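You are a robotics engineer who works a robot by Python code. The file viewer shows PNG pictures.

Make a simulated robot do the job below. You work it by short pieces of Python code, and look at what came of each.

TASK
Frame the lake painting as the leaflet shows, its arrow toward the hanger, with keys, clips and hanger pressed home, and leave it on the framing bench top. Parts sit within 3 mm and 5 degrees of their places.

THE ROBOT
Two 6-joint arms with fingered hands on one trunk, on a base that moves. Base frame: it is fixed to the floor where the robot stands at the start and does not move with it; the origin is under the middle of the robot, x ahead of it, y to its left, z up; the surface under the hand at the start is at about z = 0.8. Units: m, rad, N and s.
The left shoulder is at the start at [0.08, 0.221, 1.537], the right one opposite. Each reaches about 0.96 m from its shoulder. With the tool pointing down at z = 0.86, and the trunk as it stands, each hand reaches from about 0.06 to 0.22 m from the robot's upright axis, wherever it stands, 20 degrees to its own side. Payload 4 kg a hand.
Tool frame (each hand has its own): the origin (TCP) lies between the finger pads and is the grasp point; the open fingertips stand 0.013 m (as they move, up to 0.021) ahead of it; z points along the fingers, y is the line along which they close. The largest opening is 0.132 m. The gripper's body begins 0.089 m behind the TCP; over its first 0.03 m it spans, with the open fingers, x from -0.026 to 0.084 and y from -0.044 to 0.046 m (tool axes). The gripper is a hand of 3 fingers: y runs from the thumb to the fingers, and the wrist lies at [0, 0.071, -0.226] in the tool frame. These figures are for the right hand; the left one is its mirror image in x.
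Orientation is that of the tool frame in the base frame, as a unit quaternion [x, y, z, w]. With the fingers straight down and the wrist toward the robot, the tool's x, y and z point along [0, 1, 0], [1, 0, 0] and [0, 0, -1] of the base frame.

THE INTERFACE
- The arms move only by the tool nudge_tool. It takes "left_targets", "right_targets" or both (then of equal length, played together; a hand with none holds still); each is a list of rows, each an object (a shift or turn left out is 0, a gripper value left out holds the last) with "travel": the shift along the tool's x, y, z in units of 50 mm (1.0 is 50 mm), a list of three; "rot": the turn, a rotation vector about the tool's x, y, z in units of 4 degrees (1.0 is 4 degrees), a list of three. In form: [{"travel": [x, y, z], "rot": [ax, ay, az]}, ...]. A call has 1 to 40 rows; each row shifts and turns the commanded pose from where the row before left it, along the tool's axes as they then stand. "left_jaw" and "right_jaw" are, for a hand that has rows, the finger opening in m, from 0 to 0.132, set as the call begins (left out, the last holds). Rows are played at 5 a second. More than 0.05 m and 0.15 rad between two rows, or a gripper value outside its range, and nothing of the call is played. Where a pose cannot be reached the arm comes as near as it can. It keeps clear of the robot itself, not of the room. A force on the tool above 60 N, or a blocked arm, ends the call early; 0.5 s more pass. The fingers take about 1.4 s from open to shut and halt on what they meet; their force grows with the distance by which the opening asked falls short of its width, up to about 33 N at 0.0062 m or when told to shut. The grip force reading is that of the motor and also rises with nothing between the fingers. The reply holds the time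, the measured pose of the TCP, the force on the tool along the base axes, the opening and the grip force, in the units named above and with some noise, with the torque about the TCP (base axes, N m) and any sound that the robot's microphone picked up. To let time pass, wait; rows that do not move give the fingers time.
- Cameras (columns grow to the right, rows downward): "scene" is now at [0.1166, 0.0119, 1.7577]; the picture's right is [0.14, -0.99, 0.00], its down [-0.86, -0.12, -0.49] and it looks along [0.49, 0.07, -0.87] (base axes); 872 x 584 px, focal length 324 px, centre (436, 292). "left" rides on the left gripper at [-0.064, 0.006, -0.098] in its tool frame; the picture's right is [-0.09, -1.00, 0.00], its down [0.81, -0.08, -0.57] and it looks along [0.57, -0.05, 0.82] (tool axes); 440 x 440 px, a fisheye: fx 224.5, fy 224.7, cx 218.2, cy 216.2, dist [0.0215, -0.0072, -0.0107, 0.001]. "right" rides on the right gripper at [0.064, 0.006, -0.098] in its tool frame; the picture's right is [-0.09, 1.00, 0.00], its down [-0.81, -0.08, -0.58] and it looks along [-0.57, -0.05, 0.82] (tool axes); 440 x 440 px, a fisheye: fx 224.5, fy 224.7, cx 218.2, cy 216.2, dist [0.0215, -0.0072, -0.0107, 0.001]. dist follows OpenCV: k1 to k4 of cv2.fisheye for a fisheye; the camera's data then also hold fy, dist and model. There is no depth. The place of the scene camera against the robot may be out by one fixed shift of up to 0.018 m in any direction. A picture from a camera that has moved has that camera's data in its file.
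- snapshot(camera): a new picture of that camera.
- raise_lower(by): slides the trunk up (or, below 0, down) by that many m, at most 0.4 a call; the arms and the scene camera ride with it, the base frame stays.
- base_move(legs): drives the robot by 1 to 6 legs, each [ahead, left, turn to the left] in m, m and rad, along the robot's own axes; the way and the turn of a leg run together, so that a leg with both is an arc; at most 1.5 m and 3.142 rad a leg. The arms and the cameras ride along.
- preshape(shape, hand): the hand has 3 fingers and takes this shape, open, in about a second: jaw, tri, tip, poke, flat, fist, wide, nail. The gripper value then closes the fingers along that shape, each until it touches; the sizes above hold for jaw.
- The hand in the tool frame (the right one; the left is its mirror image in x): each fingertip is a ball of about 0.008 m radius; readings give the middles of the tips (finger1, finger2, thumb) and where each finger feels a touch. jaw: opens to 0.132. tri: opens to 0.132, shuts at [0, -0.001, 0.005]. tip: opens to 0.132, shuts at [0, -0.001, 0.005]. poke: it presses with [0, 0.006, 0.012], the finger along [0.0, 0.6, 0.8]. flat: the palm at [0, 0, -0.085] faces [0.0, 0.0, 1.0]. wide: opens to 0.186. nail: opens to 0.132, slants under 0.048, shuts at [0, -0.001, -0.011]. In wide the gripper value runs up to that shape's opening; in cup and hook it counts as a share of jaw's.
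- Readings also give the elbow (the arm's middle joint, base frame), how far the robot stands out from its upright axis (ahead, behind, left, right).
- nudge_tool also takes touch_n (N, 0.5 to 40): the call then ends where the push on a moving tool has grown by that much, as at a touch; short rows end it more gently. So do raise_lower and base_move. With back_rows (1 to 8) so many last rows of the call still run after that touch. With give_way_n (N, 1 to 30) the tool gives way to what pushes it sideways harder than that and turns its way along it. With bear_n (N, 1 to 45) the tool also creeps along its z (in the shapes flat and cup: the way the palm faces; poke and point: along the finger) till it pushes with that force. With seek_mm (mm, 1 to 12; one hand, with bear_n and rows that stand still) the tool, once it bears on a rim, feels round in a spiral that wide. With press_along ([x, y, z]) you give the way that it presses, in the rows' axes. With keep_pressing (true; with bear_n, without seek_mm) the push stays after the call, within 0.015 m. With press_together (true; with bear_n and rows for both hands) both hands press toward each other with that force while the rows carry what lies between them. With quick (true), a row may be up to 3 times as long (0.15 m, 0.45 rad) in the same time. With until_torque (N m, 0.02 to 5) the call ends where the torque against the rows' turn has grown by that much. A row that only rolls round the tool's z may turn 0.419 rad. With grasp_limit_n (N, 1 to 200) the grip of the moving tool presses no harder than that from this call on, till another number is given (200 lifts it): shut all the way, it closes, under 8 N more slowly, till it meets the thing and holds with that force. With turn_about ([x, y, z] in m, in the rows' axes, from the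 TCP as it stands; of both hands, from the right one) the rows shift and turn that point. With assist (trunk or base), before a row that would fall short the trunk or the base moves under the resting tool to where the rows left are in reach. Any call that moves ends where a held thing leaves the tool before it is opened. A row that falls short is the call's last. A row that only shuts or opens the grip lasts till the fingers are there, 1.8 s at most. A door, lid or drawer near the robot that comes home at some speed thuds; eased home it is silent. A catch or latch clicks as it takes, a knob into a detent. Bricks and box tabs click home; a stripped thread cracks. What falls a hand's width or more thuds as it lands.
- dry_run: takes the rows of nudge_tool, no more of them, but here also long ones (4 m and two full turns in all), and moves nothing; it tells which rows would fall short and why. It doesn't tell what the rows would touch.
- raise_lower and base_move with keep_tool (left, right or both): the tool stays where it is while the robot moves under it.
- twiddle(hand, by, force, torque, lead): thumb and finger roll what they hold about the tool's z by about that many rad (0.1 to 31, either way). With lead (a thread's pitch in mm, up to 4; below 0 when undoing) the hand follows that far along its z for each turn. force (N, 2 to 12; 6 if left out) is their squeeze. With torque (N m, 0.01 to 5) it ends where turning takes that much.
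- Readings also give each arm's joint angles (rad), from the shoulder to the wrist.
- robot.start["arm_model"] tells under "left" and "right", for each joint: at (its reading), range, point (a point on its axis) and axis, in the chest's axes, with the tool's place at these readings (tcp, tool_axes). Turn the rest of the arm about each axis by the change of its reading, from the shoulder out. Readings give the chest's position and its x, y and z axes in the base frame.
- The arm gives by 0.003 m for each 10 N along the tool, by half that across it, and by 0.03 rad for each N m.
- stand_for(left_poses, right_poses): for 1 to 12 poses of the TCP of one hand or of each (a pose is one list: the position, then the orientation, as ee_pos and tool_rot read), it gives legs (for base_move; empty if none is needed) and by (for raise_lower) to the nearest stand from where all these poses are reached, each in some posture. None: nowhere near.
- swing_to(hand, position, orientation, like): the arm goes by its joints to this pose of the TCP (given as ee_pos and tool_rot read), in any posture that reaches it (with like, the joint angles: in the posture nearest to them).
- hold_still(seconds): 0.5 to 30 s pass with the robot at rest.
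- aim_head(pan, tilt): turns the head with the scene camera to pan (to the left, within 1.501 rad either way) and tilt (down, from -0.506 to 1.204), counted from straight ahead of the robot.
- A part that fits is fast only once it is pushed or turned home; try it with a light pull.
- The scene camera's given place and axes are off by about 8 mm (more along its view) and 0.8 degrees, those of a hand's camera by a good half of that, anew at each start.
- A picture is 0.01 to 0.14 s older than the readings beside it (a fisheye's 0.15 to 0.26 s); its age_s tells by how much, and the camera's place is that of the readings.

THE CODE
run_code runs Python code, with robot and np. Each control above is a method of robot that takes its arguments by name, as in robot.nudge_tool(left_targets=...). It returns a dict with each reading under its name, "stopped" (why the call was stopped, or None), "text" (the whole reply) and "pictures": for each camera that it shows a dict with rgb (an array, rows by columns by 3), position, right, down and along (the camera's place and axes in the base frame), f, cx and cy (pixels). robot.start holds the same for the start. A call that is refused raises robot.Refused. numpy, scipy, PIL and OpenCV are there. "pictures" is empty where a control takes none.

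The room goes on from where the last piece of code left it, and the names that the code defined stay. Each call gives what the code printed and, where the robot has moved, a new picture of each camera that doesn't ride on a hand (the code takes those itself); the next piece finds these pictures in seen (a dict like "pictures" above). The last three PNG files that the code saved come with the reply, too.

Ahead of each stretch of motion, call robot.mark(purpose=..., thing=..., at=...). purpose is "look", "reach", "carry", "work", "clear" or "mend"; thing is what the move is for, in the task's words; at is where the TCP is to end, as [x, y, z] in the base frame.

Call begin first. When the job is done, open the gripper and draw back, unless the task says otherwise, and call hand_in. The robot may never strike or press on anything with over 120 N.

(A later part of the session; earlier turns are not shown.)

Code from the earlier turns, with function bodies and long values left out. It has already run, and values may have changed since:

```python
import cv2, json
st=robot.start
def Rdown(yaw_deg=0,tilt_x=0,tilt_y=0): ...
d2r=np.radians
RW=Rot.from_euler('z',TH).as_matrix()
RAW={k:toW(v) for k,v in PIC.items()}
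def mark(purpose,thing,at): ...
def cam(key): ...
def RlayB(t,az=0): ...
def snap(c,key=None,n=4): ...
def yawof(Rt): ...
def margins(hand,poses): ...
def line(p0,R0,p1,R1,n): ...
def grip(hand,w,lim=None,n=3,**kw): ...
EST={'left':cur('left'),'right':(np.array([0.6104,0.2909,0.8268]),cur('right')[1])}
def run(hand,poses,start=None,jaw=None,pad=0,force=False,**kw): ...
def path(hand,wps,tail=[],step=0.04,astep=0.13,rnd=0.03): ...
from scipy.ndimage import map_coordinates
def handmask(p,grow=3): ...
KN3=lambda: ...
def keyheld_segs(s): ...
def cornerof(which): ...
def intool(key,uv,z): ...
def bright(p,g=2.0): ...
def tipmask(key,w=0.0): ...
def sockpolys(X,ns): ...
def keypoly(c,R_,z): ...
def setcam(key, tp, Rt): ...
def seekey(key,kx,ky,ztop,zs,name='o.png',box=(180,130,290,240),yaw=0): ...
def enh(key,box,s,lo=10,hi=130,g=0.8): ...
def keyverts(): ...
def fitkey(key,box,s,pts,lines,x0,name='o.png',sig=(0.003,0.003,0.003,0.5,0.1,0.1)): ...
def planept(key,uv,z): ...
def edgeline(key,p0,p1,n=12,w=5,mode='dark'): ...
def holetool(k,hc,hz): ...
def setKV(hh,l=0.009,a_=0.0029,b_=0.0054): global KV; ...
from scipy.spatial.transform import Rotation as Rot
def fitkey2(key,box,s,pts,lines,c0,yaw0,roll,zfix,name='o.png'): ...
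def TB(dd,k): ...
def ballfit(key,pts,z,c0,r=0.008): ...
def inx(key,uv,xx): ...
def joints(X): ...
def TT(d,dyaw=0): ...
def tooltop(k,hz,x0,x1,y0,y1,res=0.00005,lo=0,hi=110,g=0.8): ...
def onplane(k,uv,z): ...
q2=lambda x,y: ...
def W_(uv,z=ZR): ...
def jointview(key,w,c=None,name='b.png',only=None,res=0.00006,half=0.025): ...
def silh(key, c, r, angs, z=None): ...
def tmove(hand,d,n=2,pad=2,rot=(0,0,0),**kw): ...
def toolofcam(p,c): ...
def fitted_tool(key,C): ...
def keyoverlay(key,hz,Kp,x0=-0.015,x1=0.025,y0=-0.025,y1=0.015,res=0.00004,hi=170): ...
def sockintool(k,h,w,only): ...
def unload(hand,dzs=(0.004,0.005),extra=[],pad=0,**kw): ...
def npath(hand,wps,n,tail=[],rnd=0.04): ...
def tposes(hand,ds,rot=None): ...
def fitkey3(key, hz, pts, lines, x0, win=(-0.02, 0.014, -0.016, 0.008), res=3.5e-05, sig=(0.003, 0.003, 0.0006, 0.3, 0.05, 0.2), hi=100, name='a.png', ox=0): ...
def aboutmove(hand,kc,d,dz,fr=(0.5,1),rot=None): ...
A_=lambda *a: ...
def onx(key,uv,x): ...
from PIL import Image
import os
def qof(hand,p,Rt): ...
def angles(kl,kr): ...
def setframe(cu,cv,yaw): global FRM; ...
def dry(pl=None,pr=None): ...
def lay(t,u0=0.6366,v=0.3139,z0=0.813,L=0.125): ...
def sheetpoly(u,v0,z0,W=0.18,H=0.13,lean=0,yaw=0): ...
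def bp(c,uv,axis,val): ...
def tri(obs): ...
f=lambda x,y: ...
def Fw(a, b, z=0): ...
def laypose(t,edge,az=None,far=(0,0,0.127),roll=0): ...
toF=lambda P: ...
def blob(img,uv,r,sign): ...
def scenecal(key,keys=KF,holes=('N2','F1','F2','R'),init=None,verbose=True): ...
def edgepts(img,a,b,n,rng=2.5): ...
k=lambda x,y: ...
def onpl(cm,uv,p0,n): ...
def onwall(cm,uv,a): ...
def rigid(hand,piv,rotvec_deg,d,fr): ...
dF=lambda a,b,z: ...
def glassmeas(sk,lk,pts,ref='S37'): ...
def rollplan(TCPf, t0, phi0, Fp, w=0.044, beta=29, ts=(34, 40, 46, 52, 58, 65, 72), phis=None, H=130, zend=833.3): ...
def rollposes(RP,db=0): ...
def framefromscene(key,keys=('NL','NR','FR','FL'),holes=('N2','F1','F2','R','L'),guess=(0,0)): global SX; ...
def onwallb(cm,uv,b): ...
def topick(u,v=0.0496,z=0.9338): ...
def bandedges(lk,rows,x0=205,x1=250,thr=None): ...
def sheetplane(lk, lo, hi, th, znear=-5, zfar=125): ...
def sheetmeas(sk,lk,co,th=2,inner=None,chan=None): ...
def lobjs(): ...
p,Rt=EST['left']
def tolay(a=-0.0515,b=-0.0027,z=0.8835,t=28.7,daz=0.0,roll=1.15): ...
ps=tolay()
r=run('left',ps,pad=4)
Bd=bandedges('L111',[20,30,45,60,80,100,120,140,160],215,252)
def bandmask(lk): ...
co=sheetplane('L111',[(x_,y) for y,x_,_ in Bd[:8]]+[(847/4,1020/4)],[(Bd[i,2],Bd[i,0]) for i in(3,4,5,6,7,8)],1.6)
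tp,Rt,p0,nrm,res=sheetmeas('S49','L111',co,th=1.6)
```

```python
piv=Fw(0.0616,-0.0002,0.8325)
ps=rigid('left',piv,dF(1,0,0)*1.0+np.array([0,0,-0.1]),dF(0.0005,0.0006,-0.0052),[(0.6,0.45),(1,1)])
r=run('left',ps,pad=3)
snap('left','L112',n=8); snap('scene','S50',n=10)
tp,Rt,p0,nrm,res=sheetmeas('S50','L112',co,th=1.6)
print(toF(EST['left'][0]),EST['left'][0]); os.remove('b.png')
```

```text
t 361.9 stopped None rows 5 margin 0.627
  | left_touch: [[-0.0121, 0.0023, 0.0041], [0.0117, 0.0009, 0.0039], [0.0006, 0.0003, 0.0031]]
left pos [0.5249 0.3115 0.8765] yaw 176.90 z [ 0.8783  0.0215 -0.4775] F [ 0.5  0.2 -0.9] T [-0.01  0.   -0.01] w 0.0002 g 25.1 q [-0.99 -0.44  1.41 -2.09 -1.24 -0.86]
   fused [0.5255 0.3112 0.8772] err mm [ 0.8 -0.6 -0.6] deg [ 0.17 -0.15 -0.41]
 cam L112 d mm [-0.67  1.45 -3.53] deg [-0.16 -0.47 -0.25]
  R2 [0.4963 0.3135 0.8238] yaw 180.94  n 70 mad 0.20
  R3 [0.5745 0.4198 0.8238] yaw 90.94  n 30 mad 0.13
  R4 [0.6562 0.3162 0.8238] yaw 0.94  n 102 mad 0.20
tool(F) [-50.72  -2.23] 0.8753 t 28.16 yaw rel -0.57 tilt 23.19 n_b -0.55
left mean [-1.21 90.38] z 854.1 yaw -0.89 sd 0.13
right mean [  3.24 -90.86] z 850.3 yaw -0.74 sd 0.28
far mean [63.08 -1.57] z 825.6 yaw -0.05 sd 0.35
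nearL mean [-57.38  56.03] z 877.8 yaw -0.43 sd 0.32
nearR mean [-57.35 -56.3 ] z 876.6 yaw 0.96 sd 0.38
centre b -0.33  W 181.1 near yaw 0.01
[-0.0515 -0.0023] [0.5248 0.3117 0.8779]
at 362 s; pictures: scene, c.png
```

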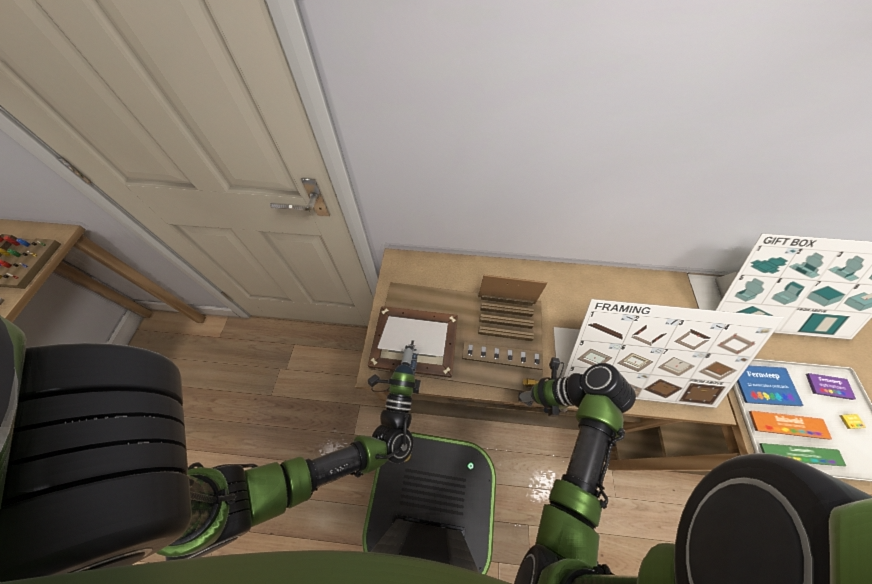

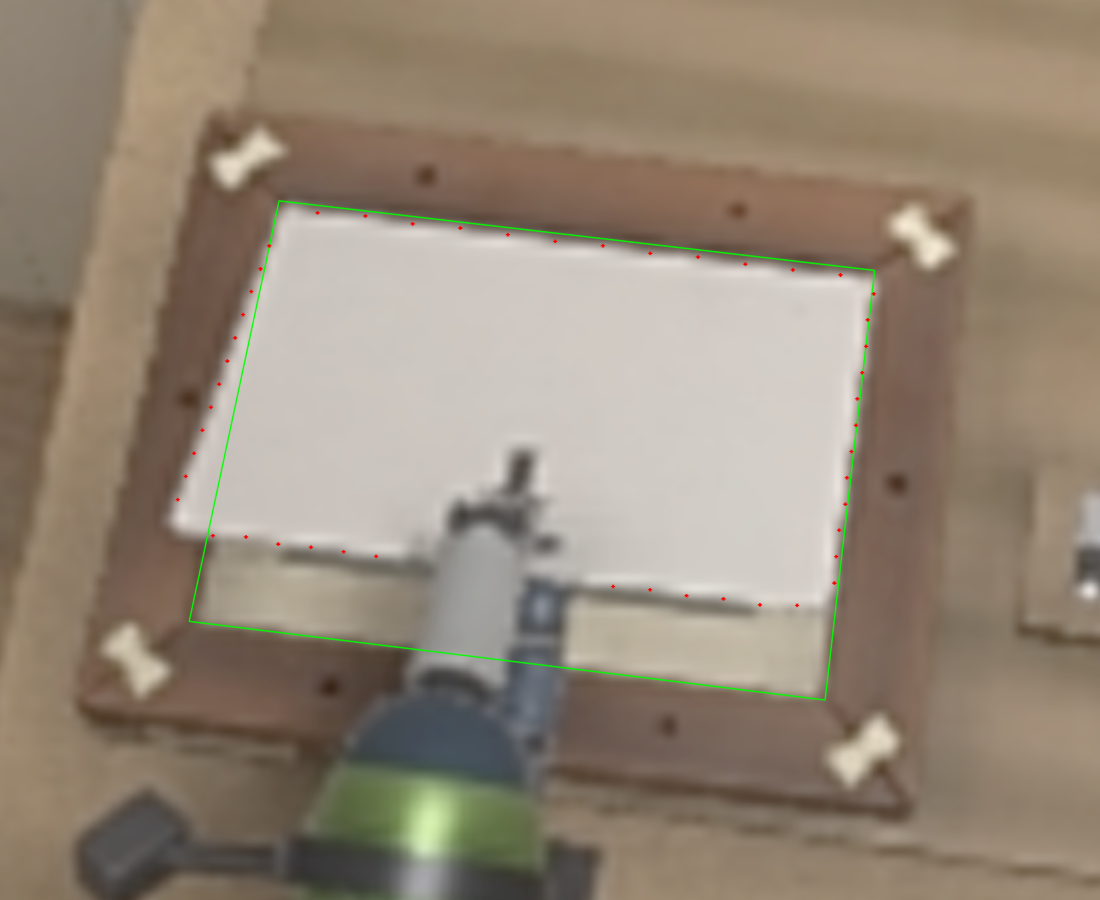

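```python
piv=Fw(0.062,-0.001,0.8275)
ps=rigid('left',piv,np.array([0,0,0.55])-dF(1,0,0)*0.25,dF(0.002,0.0011,-0.0098),[(0.9,0.02),(1,0.12),(1,0.5),(1,1)])
r=run('left',ps,pad=3)
snap('left','L113',n=8); snap('scene','S51',n=10)
Bd=bandedges('L113',[20,30,45,60,80,100,120,140,160],215,256); print(Bd.round(1).T)
Image.fromarray(enh('L113',(0,0,300,300),4,5,220)).save('a.png')
tp,Rt,p0,nrm,res=sheetmeas('S51','L113',co,th=1.6); os.remove('b.png')
```

```text
t 363.4 stopped None rows 7 margin 0.574
  | left_touch: [[-0.0123, 0.0014, 0.0036], [0.0115, 0.0011, 0.0034], [-0.0006, 0.0003, 0.0056]]
left pos [0.527  0.3111 0.8668] yaw 177.60 z [ 0.8781  0.0283 -0.4776] F [ 0.2 -0.3  0.3] T [-0.02  0.    0.05] w 0.0002 g 25.1 q [-0.99 -0.41  1.36 -2.09 -1.25 -0.84]
   fused [0.5276 0.3115 0.8674] err mm [ 0.8 -0.5 -0.7] deg [ 0.14 -0.06 -0.08]
[[ 20.   30.   45.   60.   80.  100.  120.  140.  160. ]
 [228.2 249.2 226.3 225.3 224.3 222.5 221.3 220.  222.6]
 [237.8 238.6 239.8 238.7 237.  235.5 233.7 231.8 230.4]]
 cam L113 d mm [-0.78  0.65 -3.4 ] deg [-0.04 -0.35 -0.19]
  R2 [0.4963 0.3135 0.8238] yaw 180.94  n 72 mad 0.23
  R3 [0.5745 0.4198 0.8238] yaw 90.94  n 39 mad 0.12
  R4 [0.6562 0.3162 0.8238] yaw 0.94  n 102 mad 0.20
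tool(F) [-48.81  -1.85] 0.8652 t 28.15 yaw rel -0.07 tilt 23.17 n_b -0.36
left mean [ 0.79 91.1 ] z 843.6 yaw -0.4 sd 0.11
right mean [  5.16 -90.11] z 840.5 yaw -0.08 sd 0.28
far mean [67.22 -1.04] z 814.5 yaw 0.45 sd 0.25
nearL mean [-56.1   56.32] z 867.7 yaw 1.8 sd 0.23
nearR mean [-54.86 -55.9 ] z 866.4 yaw 1.13 sd 0.51
centre b 0.41  W 181.0 near yaw 0.63
at 363 s; pictures: scene, a.png, c.png
```

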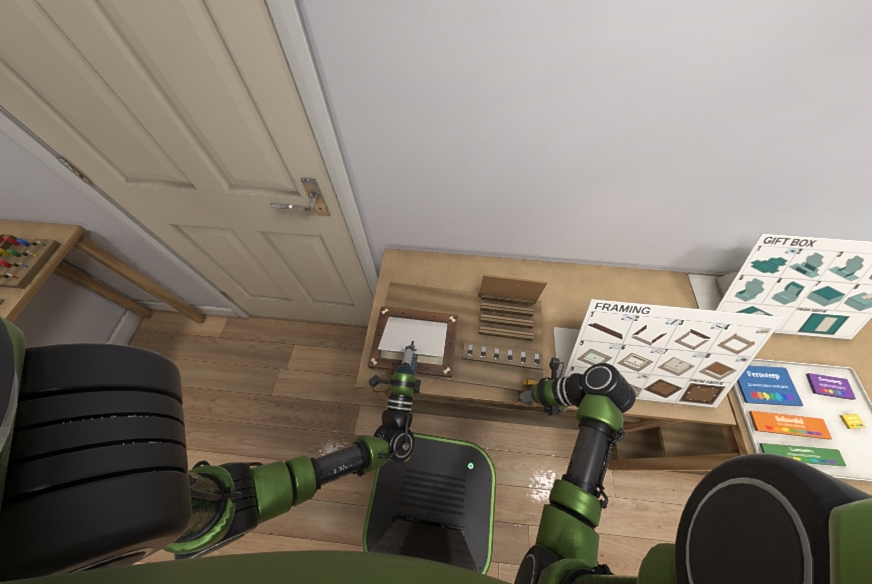

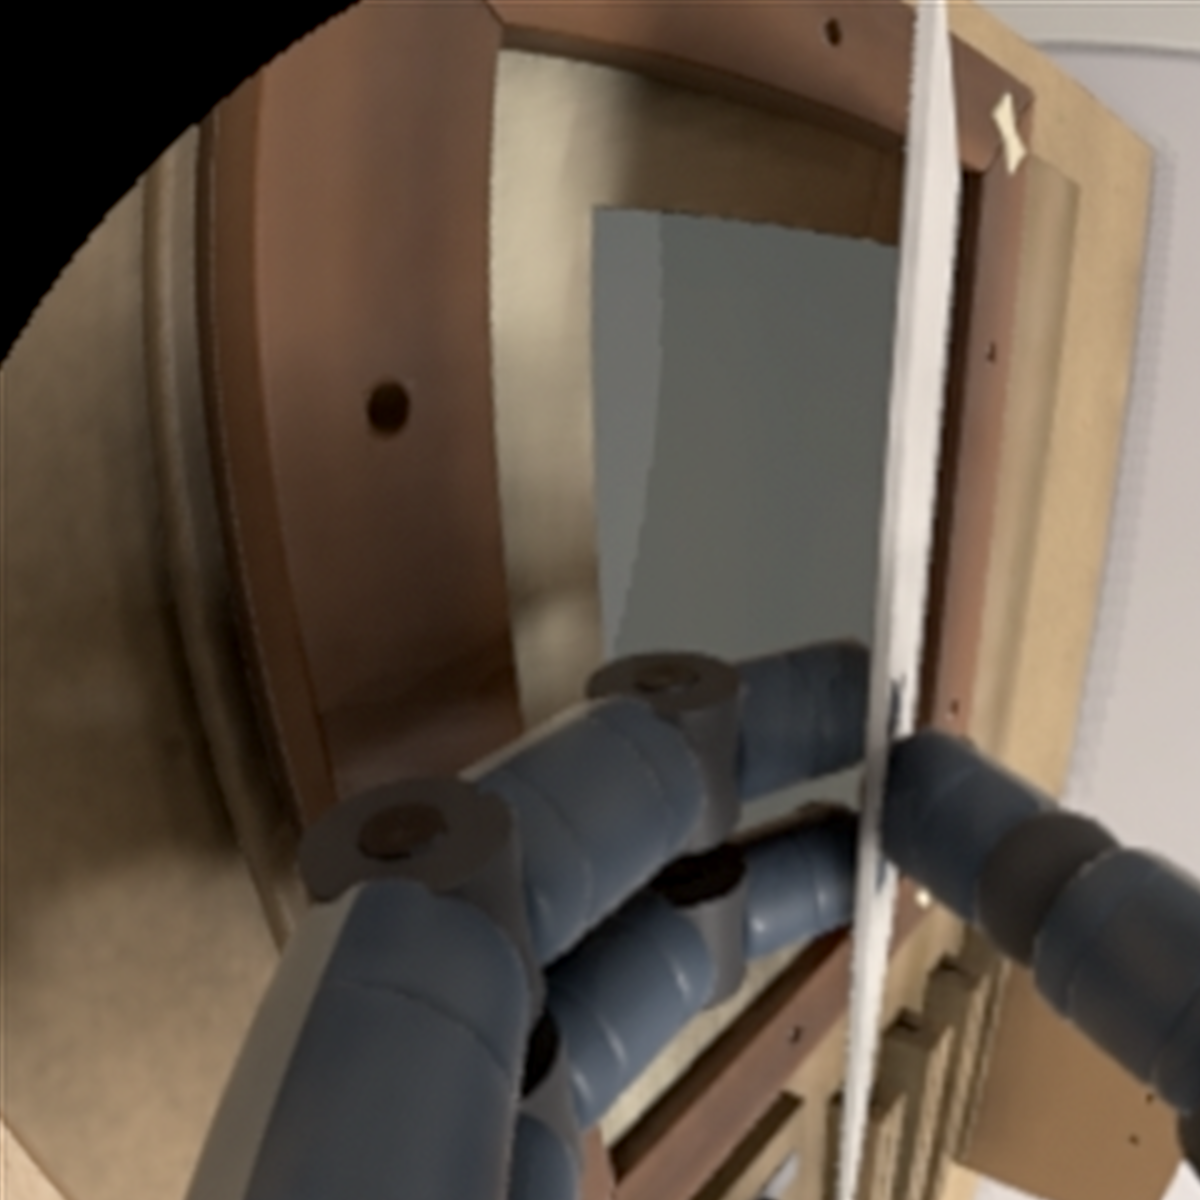

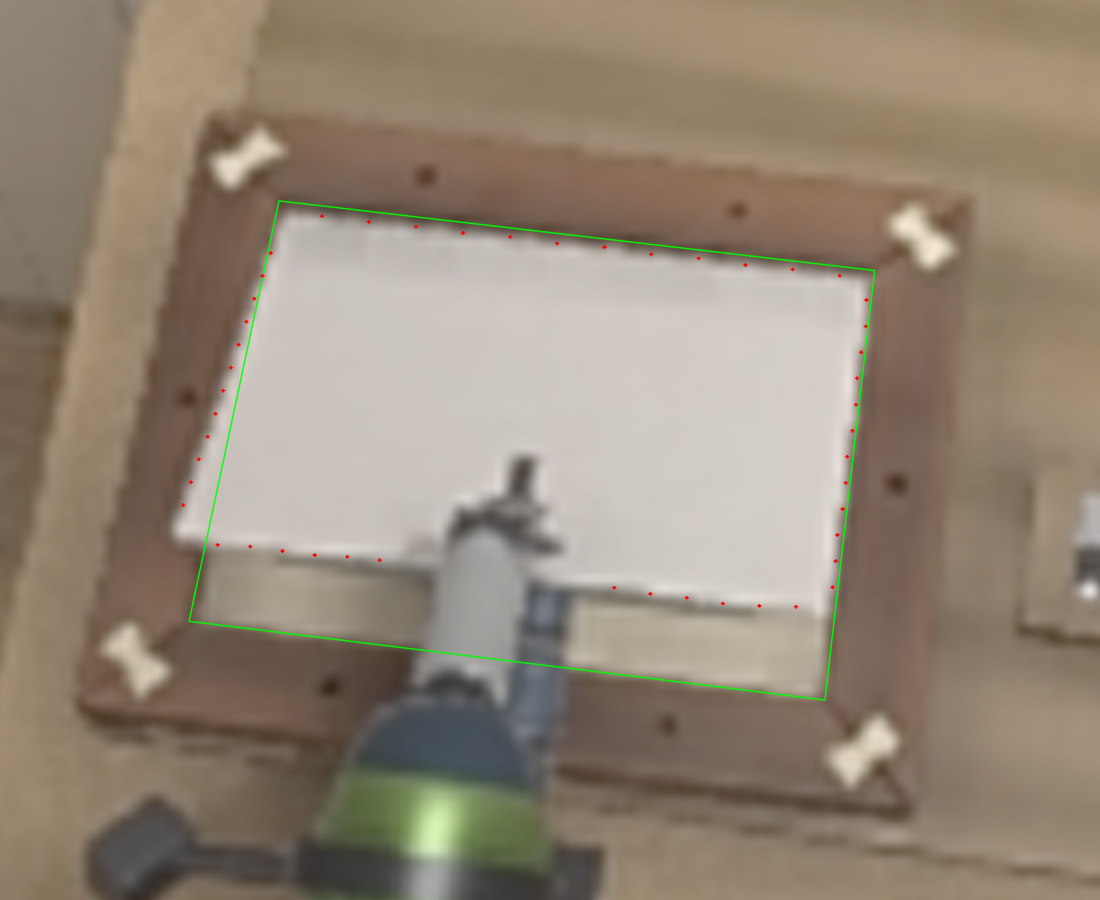

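```python
p,Rt_=EST['left']; t0=np.degrees(np.arcsin(-Rt_[2,2])); print(t0)
RP=rollplan((-48.8,865.6),t0,22.3,(64.8,816.6),ts=(35,41,47,53,59,65,72))
RP=[(da-2.8*(i+1)/len(RP),dz,t) for i,(da,dz,t) in enumerate(RP)]
ps=rollposes(RP)
# take the roll of the pinch out on the way, so that both fingers stay level under the edge
ps=[(a,Rot.from_rotvec(-dF(1,0,0)*d2r(1.2)*min(1,(i+1)/3)).as_matrix()@R_) for i,(a,R_) in enumerate(ps)]
print(margins('left',ps),np.degrees(ps[-1][1][2,0]))
mark('carry','lake painting',ps[-1][0])
r=run('left',ps,jaw=0.044,pad=3)
snap('left','L114',n=6); snap('scene','S52',n=8)
Image.fromarray(enh('L114',(0,0,440,440),3,5,220)).save('a.png')
x=framefromscene('S52')
```

```text
28.511809571492833
d0 10.118386267656717 d* 5.121412217191355 n 5.227583912070099
t 35 phi 14.8 ball [-56.8 840.3] joint bottom 833.4 thumb gap 39.7 TCP [-44. 868.]
t 41 phi 14.2 ball [-57.9 839.4] joint bottom 834.9 thumb gap 37.0 TCP [-42.2 865.6]
t 47 phi 13.7 ball [-59.1 838.2] joint bottom 836.1 thumb gap 33.3 TCP [-40.8 862.5]
t 53 phi 13.2 ball [-60.4 836.8] joint bottom 837.0 thumb gap 28.8 TCP [-39.6 859.1]
t 59 phi 12.6 ball [-61.6 835.5] joint bottom 838.0 thumb gap 23.9 TCP [-38.6 855.5]
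t 65 phi 12.1 ball [-62.9 834.3] joint bottom 838.9 thumb gap 18.4 TCP [-37.9 851.8]
t 72 phi 11.6 ball [-64.3 833.3] joint bottom 840.2 thumb gap 11.7 TCP [-37.4 847.6]
(0.676, 0.31) -0.10287623967322529
t 365.5 stopped None rows 10 margin 0.676
left pos [0.5351 0.3115 0.8486] yaw 179.90 z [ 0.309  -0.0027 -0.9511] F [0.5 1.4 0.8] T [-0.   -0.02  0.  ] w 0.0444 g 0.0 q [-0.55 -0.42  1.8  -0.85 -0.62 -2.08]
   fused [0.5358 0.3121 0.8498] err mm [ 0.4 -0.  -0.2] deg [-0.23  0.    0.23]
S52 frame [0.5792 0.3152] yaw 1.00 skew 0.03 rms 0.39
at 366 s; pictures: scene, a.png
```

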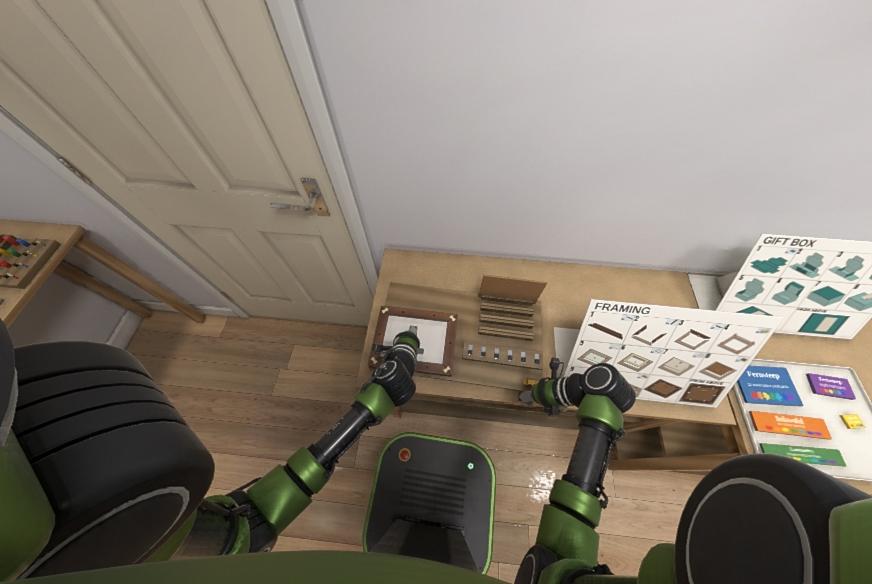

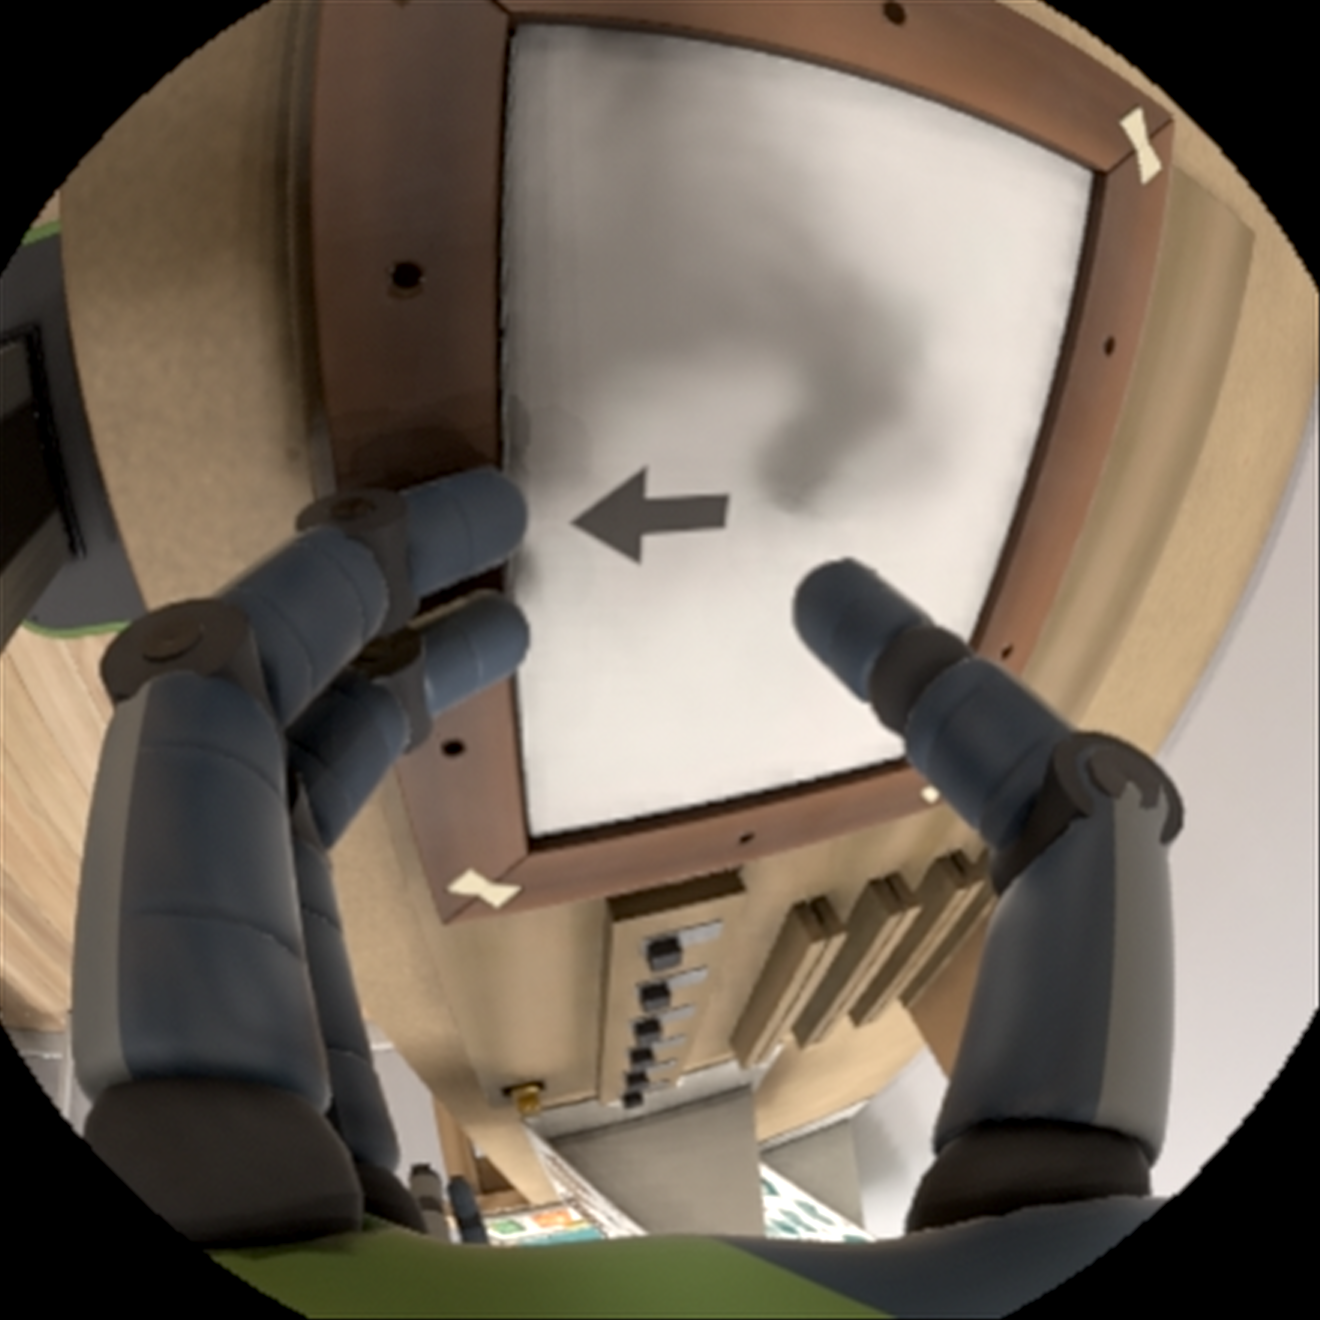

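```python
setframe(x[0],x[1],np.degrees(x[2]))
c=cam('L110'); print([bp(c,(x_/3,y_/3),2,0.937).round(4) for x_,y_ in((1236,255),(1190,470),(1203,478),(1090,690),(1102,697))])
def topick(u,v=0.0496,z=0.9338):
    p,Rt=EST['left']; g=np.array([u,v,z]); R0=Rdown(-179.9)
    wp=[(p+np.array([0.008,-0.004,0.035]),RlayB(76)),(np.array([u-0.022,0.17,0.972]),R0),(np.array([u,v+0.012,0.974]),R0),(g+[0,0,0.027],R0)]
    return path('left',wp,tail=[(g,R0,3)],rnd=0.015),g
ps,g=topick(0.7562,v=0.0502)
for a,R_ in ps: print(a.round(3))
print(margins('left',ps),dry(ps))
mark('reach','back board',g)
r=run('left',ps,jaw=0.022,pad=3)
snap('left','L115',n=6); snap('scene','S53',n=8)
Image.fromarray(enh('L115',(0,0,440,440),3,5,220)).save('a.png')
```

```text
[array([0.7573, 0.1415, 0.937 ]), array([0.7617, 0.0869, 0.937 ]), array([0.7674, 0.086 , 0.937 ]), array([0.7611, 0.0198, 0.937 ]), array([0.7671, 0.0176, 0.937 ])]
[0.546 0.306 0.884]
[0.573 0.286 0.899]
[0.602 0.266 0.912]
[0.631 0.245 0.925]
[0.659 0.224 0.938]
[0.688 0.203 0.951]
[0.717 0.183 0.964]
[0.737 0.156 0.972]
[0.745 0.119 0.973]
[0.752 0.082 0.974]
[0.756 0.05  0.961]
[0.756 0.05  0.952]
[0.756 0.05  0.943]
[0.756 0.05  0.934]
(0.14, 0.27) every row is in reach
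t 369.0 stopped None rows 17 margin 0.14
left pos [0.756  0.0479 0.9315] yaw 179.89 z [ 0.0028 -0.0002 -1.    ] F [-0.4 -2.2  0.4] T [-0.   -0.01 -0.01] w 0.0217 g 0.1 q [-0.67  0.66  0.81 -0.52 -0.96 -2.28]
   fused [0.7571 0.0488 0.9317] err mm [ 0.9 -1.4 -2.1] deg [ 0.06 -0.12 -0.09]
at 369 s; pictures: scene, a.png
```

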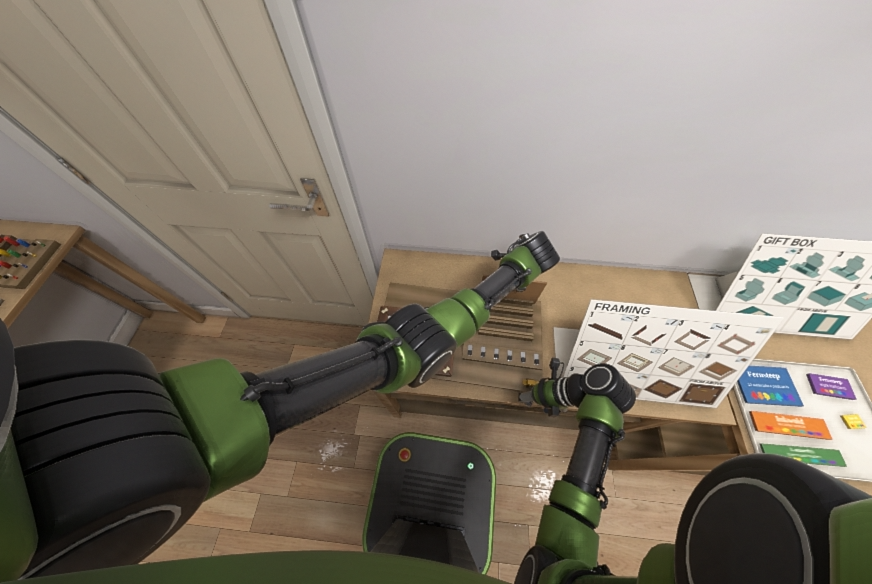

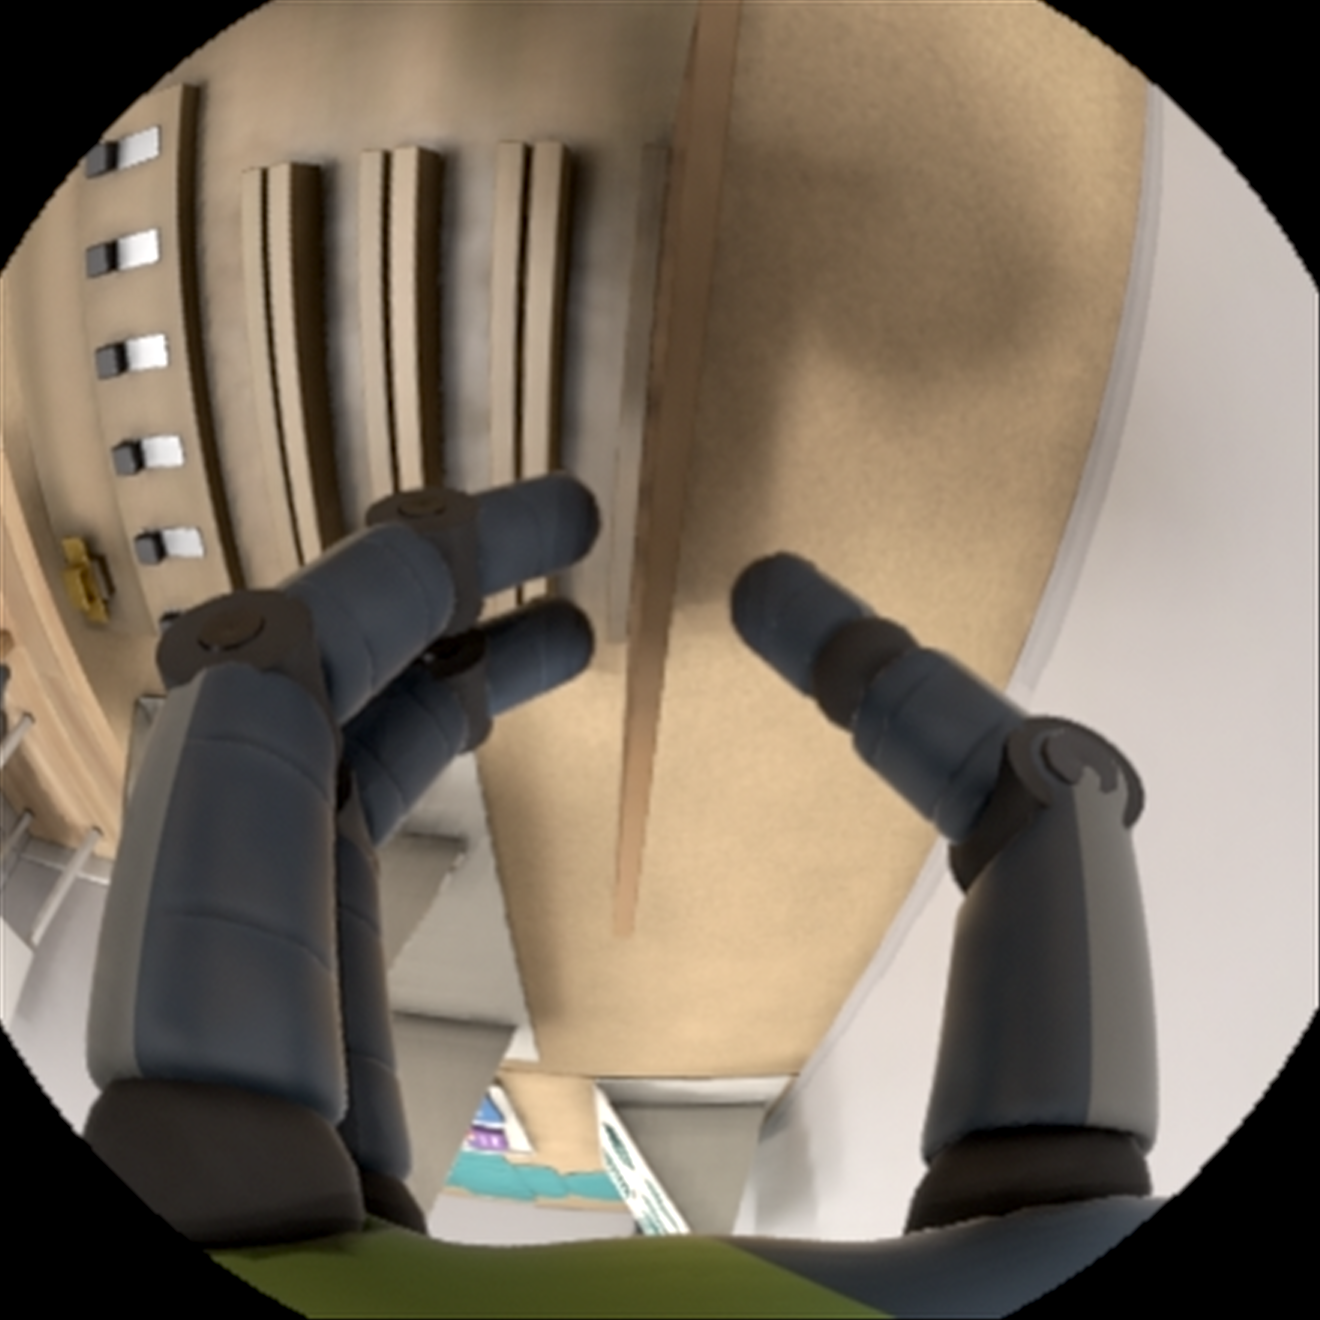

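```python
r=grip('left',0.0,lim=28,n=4)
assert r['left_finger_force']>20 and all(t is not None for t in st['left_touch'])
p,Rt=EST['left']
mark('carry','back board',Fw(-0.049,-0.002,0.869))
ps=line(p,Rt,p+[0,0,0.012],Rt,2)+line(p+[0,0,0.012],Rt,p+[0,0.004,0.037],Rt,2)
r=run('left',ps,pad=3); print(RW.T@st['left_mean force'])
snap('left','L116',n=4)
Image.fromarray(enh('L116',(0,0,440,440),3,5,220)).save('a.png')
```

```text
t 371.3 stopped None
  | left_touch: [[-0.0116, 0.0028, 0.005], [0.0112, 0.003, 0.0054], [0.0, -0.0013, 0.0035]]
left pos [0.7572 0.0492 0.9313] yaw 179.89 z [-0.0027  0.003  -1.    ] F [-0.7 -0.5 -0.5] T [0.01 0.08 0.01] w 0.0015 g 28.1 q [-0.67  0.66  0.82 -0.51 -0.96 -2.28]
   tips [[-0.0124, 0.0086, 0.0054], [0.0125, 0.008, 0.0047], [-0.0004, -0.0079, 0.0032]]
t 372.7 stopped None rows 7 margin 0.164
  | left_touch: [[-0.012, 0.0032, 0.0031], [0.0104, 0.0031, 0.0037], [0.0, -0.0025, 0.0034]]
left pos [0.7568 0.0533 0.9692] yaw 179.89 z [-0.0027  0.003  -1.    ] F [-0.7 -0.2 -1. ] T [-0.03 -0.04  0.01] w 0.0019 g 28.3 q [-0.67  0.63  0.98 -0.47 -1.08 -2.36]
   fused [0.7581 0.0536 0.9689] err mm [ 1.3  0.4 -0.4] deg [ 0.11  0.28 -0.01]
[-0.0634  0.1483 -0.28  ]
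at 373 s; pictures: scene, a.png
```

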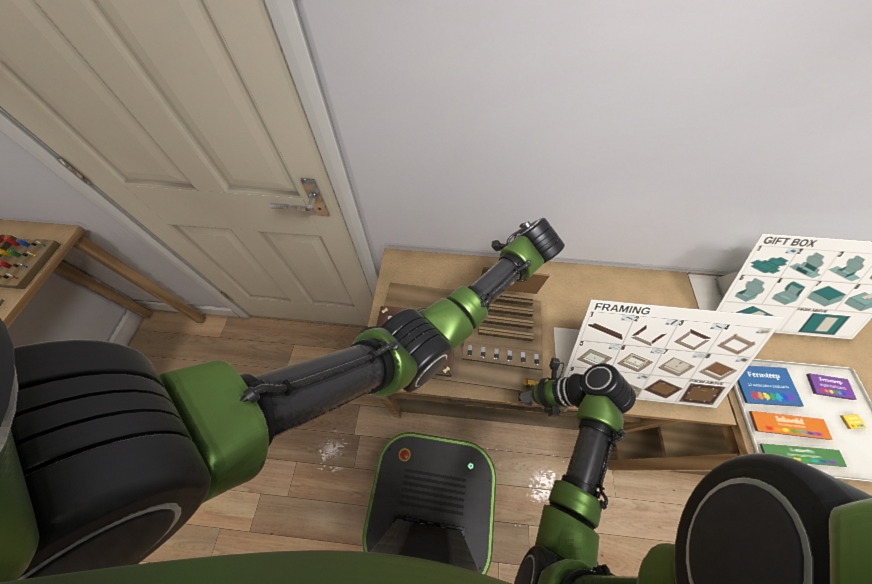

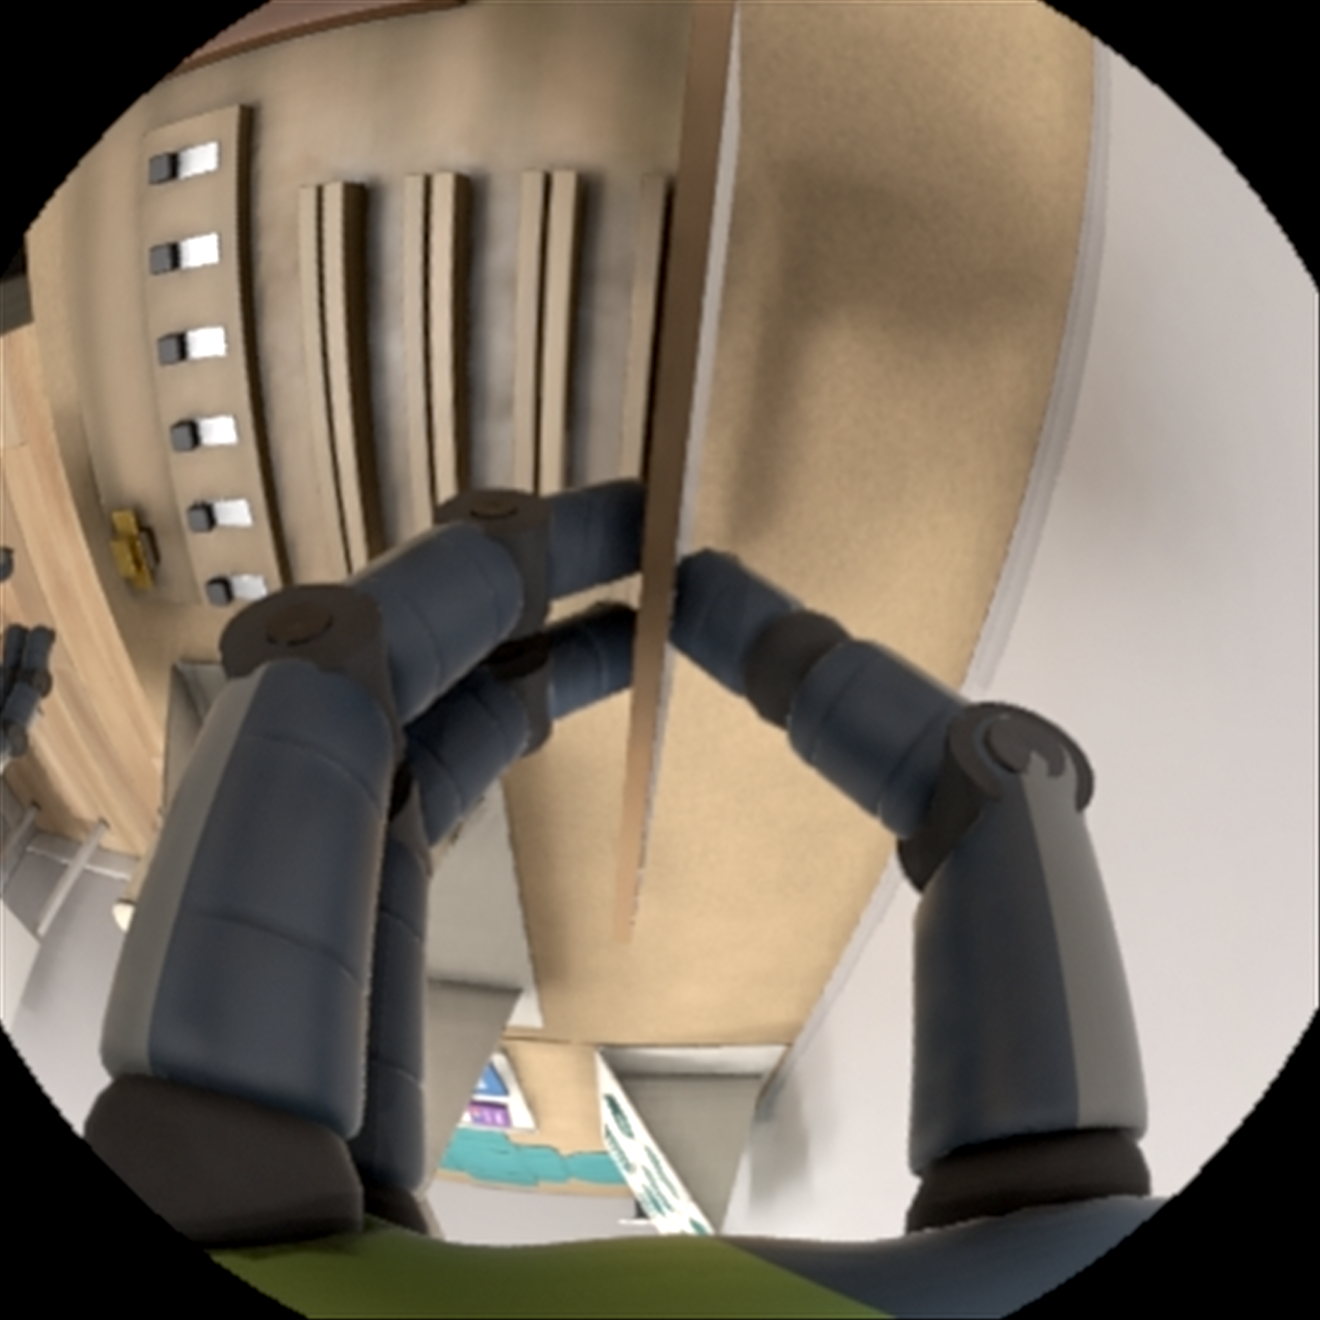

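```python
def lineedge(lk,pts,rng=2.5):
    g=RAW[lk]['rgb'].astype(float); out=[]
    for x_,y in pts:
        xs=np.arange(x_-rng-0.5,x_+rng+0.5,0.1); pr_=np.stack([np.mean([map_coordinates(g[...,ch],[np.full_like(xs,y+dy),xs-0.09*dy],order=3) for dy in(-2,-1,0,1,2)],0) for ch in range(3)],1)
        G=np.linalg.norm(pr_[10:]-pr_[:-10],axis=1); out.append((xs[5+G.argmax()],y))
    return out
lo=lineedge('L116',[(x_/3,y/3) for x_,y in[(690,30),(680,130),(668,260),(655,390),(629,730),(622,820)]]); hi=lineedge('L116',[(x_/3,y/3) for x_,y in[(734,200),(722,300),(710,400),(698,500)]])
print(np.round(lo,1).tolist(),np.round(hi,1).tolist())
co=sheetplane('L116',lo,hi,5.0,znear=-5.5)
roll=-np.degrees(co[1])*1.0+0.15; print(roll)
ps=tolay(a=-0.0515,b=-0.003,z=0.887,t=29.5,daz=0.1,roll=roll)
for a,R_ in ps[2:10]: print(a.round(3),(a+R_@np.array([0.092,-0.012,0.127])).round(3))
print(dry(ps))
r=run('left',ps,pad=4)
snap('left','L117',n=8); snap('scene','S54',n=10)
Image.fromarray(enh('L117',(0,0,300,300),4,5,200)).save('a.png')
Image.fromarray(enh('S54',(360,295,470,385),11,5,200)).save('b.png')
```

```text
[[230.0, 10.0], [227.0, 43.3], [220.2, 86.7], [215.8, 130.0], [209.5, 243.3], [207.0, 273.3]] [[243.8, 66.7], [240.1, 100.0], [236.3, 133.3], [232.6, 166.7]]
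plane in tool: y=0.64 + -0.0075 x + -0.1162 z res [-0.45 -0.51  0.51  0.78 -0.23 -0.1   0.02  0.06  0.07 -0.15]
0.5773065038447828
lowest far edge on the way 0.8392065302127341 (0.294, 0.29)
[0.757 0.156 0.969] [0.769 0.064 0.842]
[0.756 0.19  0.969] [0.768 0.098 0.842]
[0.741 0.219 0.969] [0.756 0.127 0.842]
[0.718 0.244 0.969] [0.737 0.152 0.843]
[0.699 0.26  0.967] [0.726 0.168 0.842]
[0.684 0.268 0.964] [0.721 0.176 0.842]
[0.67  0.276 0.961] [0.716 0.184 0.842]
[0.655 0.284 0.958] [0.71  0.193 0.843]
every row is in reach
t 378.5 stopped None rows 25 margin 0.294
  | left_touch: [[-0.0123, 0.0029, 0.0038], [0.0115, 0.0025, 0.0038], [-0.0001, -0.0018, 0.0028]]
left pos [0.5274 0.3109 0.8873] yaw -179.87 z [ 0.8695  0.0252 -0.4933] F [ 0.8  0.9 -0.9] T [0.   0.04 0.  ] w 0.0021 g 27.9 q [-0.98 -0.46  1.47 -2.05 -1.21 -0.89]
   fused [0.5268 0.3109 0.888 ] err mm [-0.9 -0.4  1. ] deg [0.1  0.02 0.16]
at 378 s; pictures: scene, a.png, b.png
```

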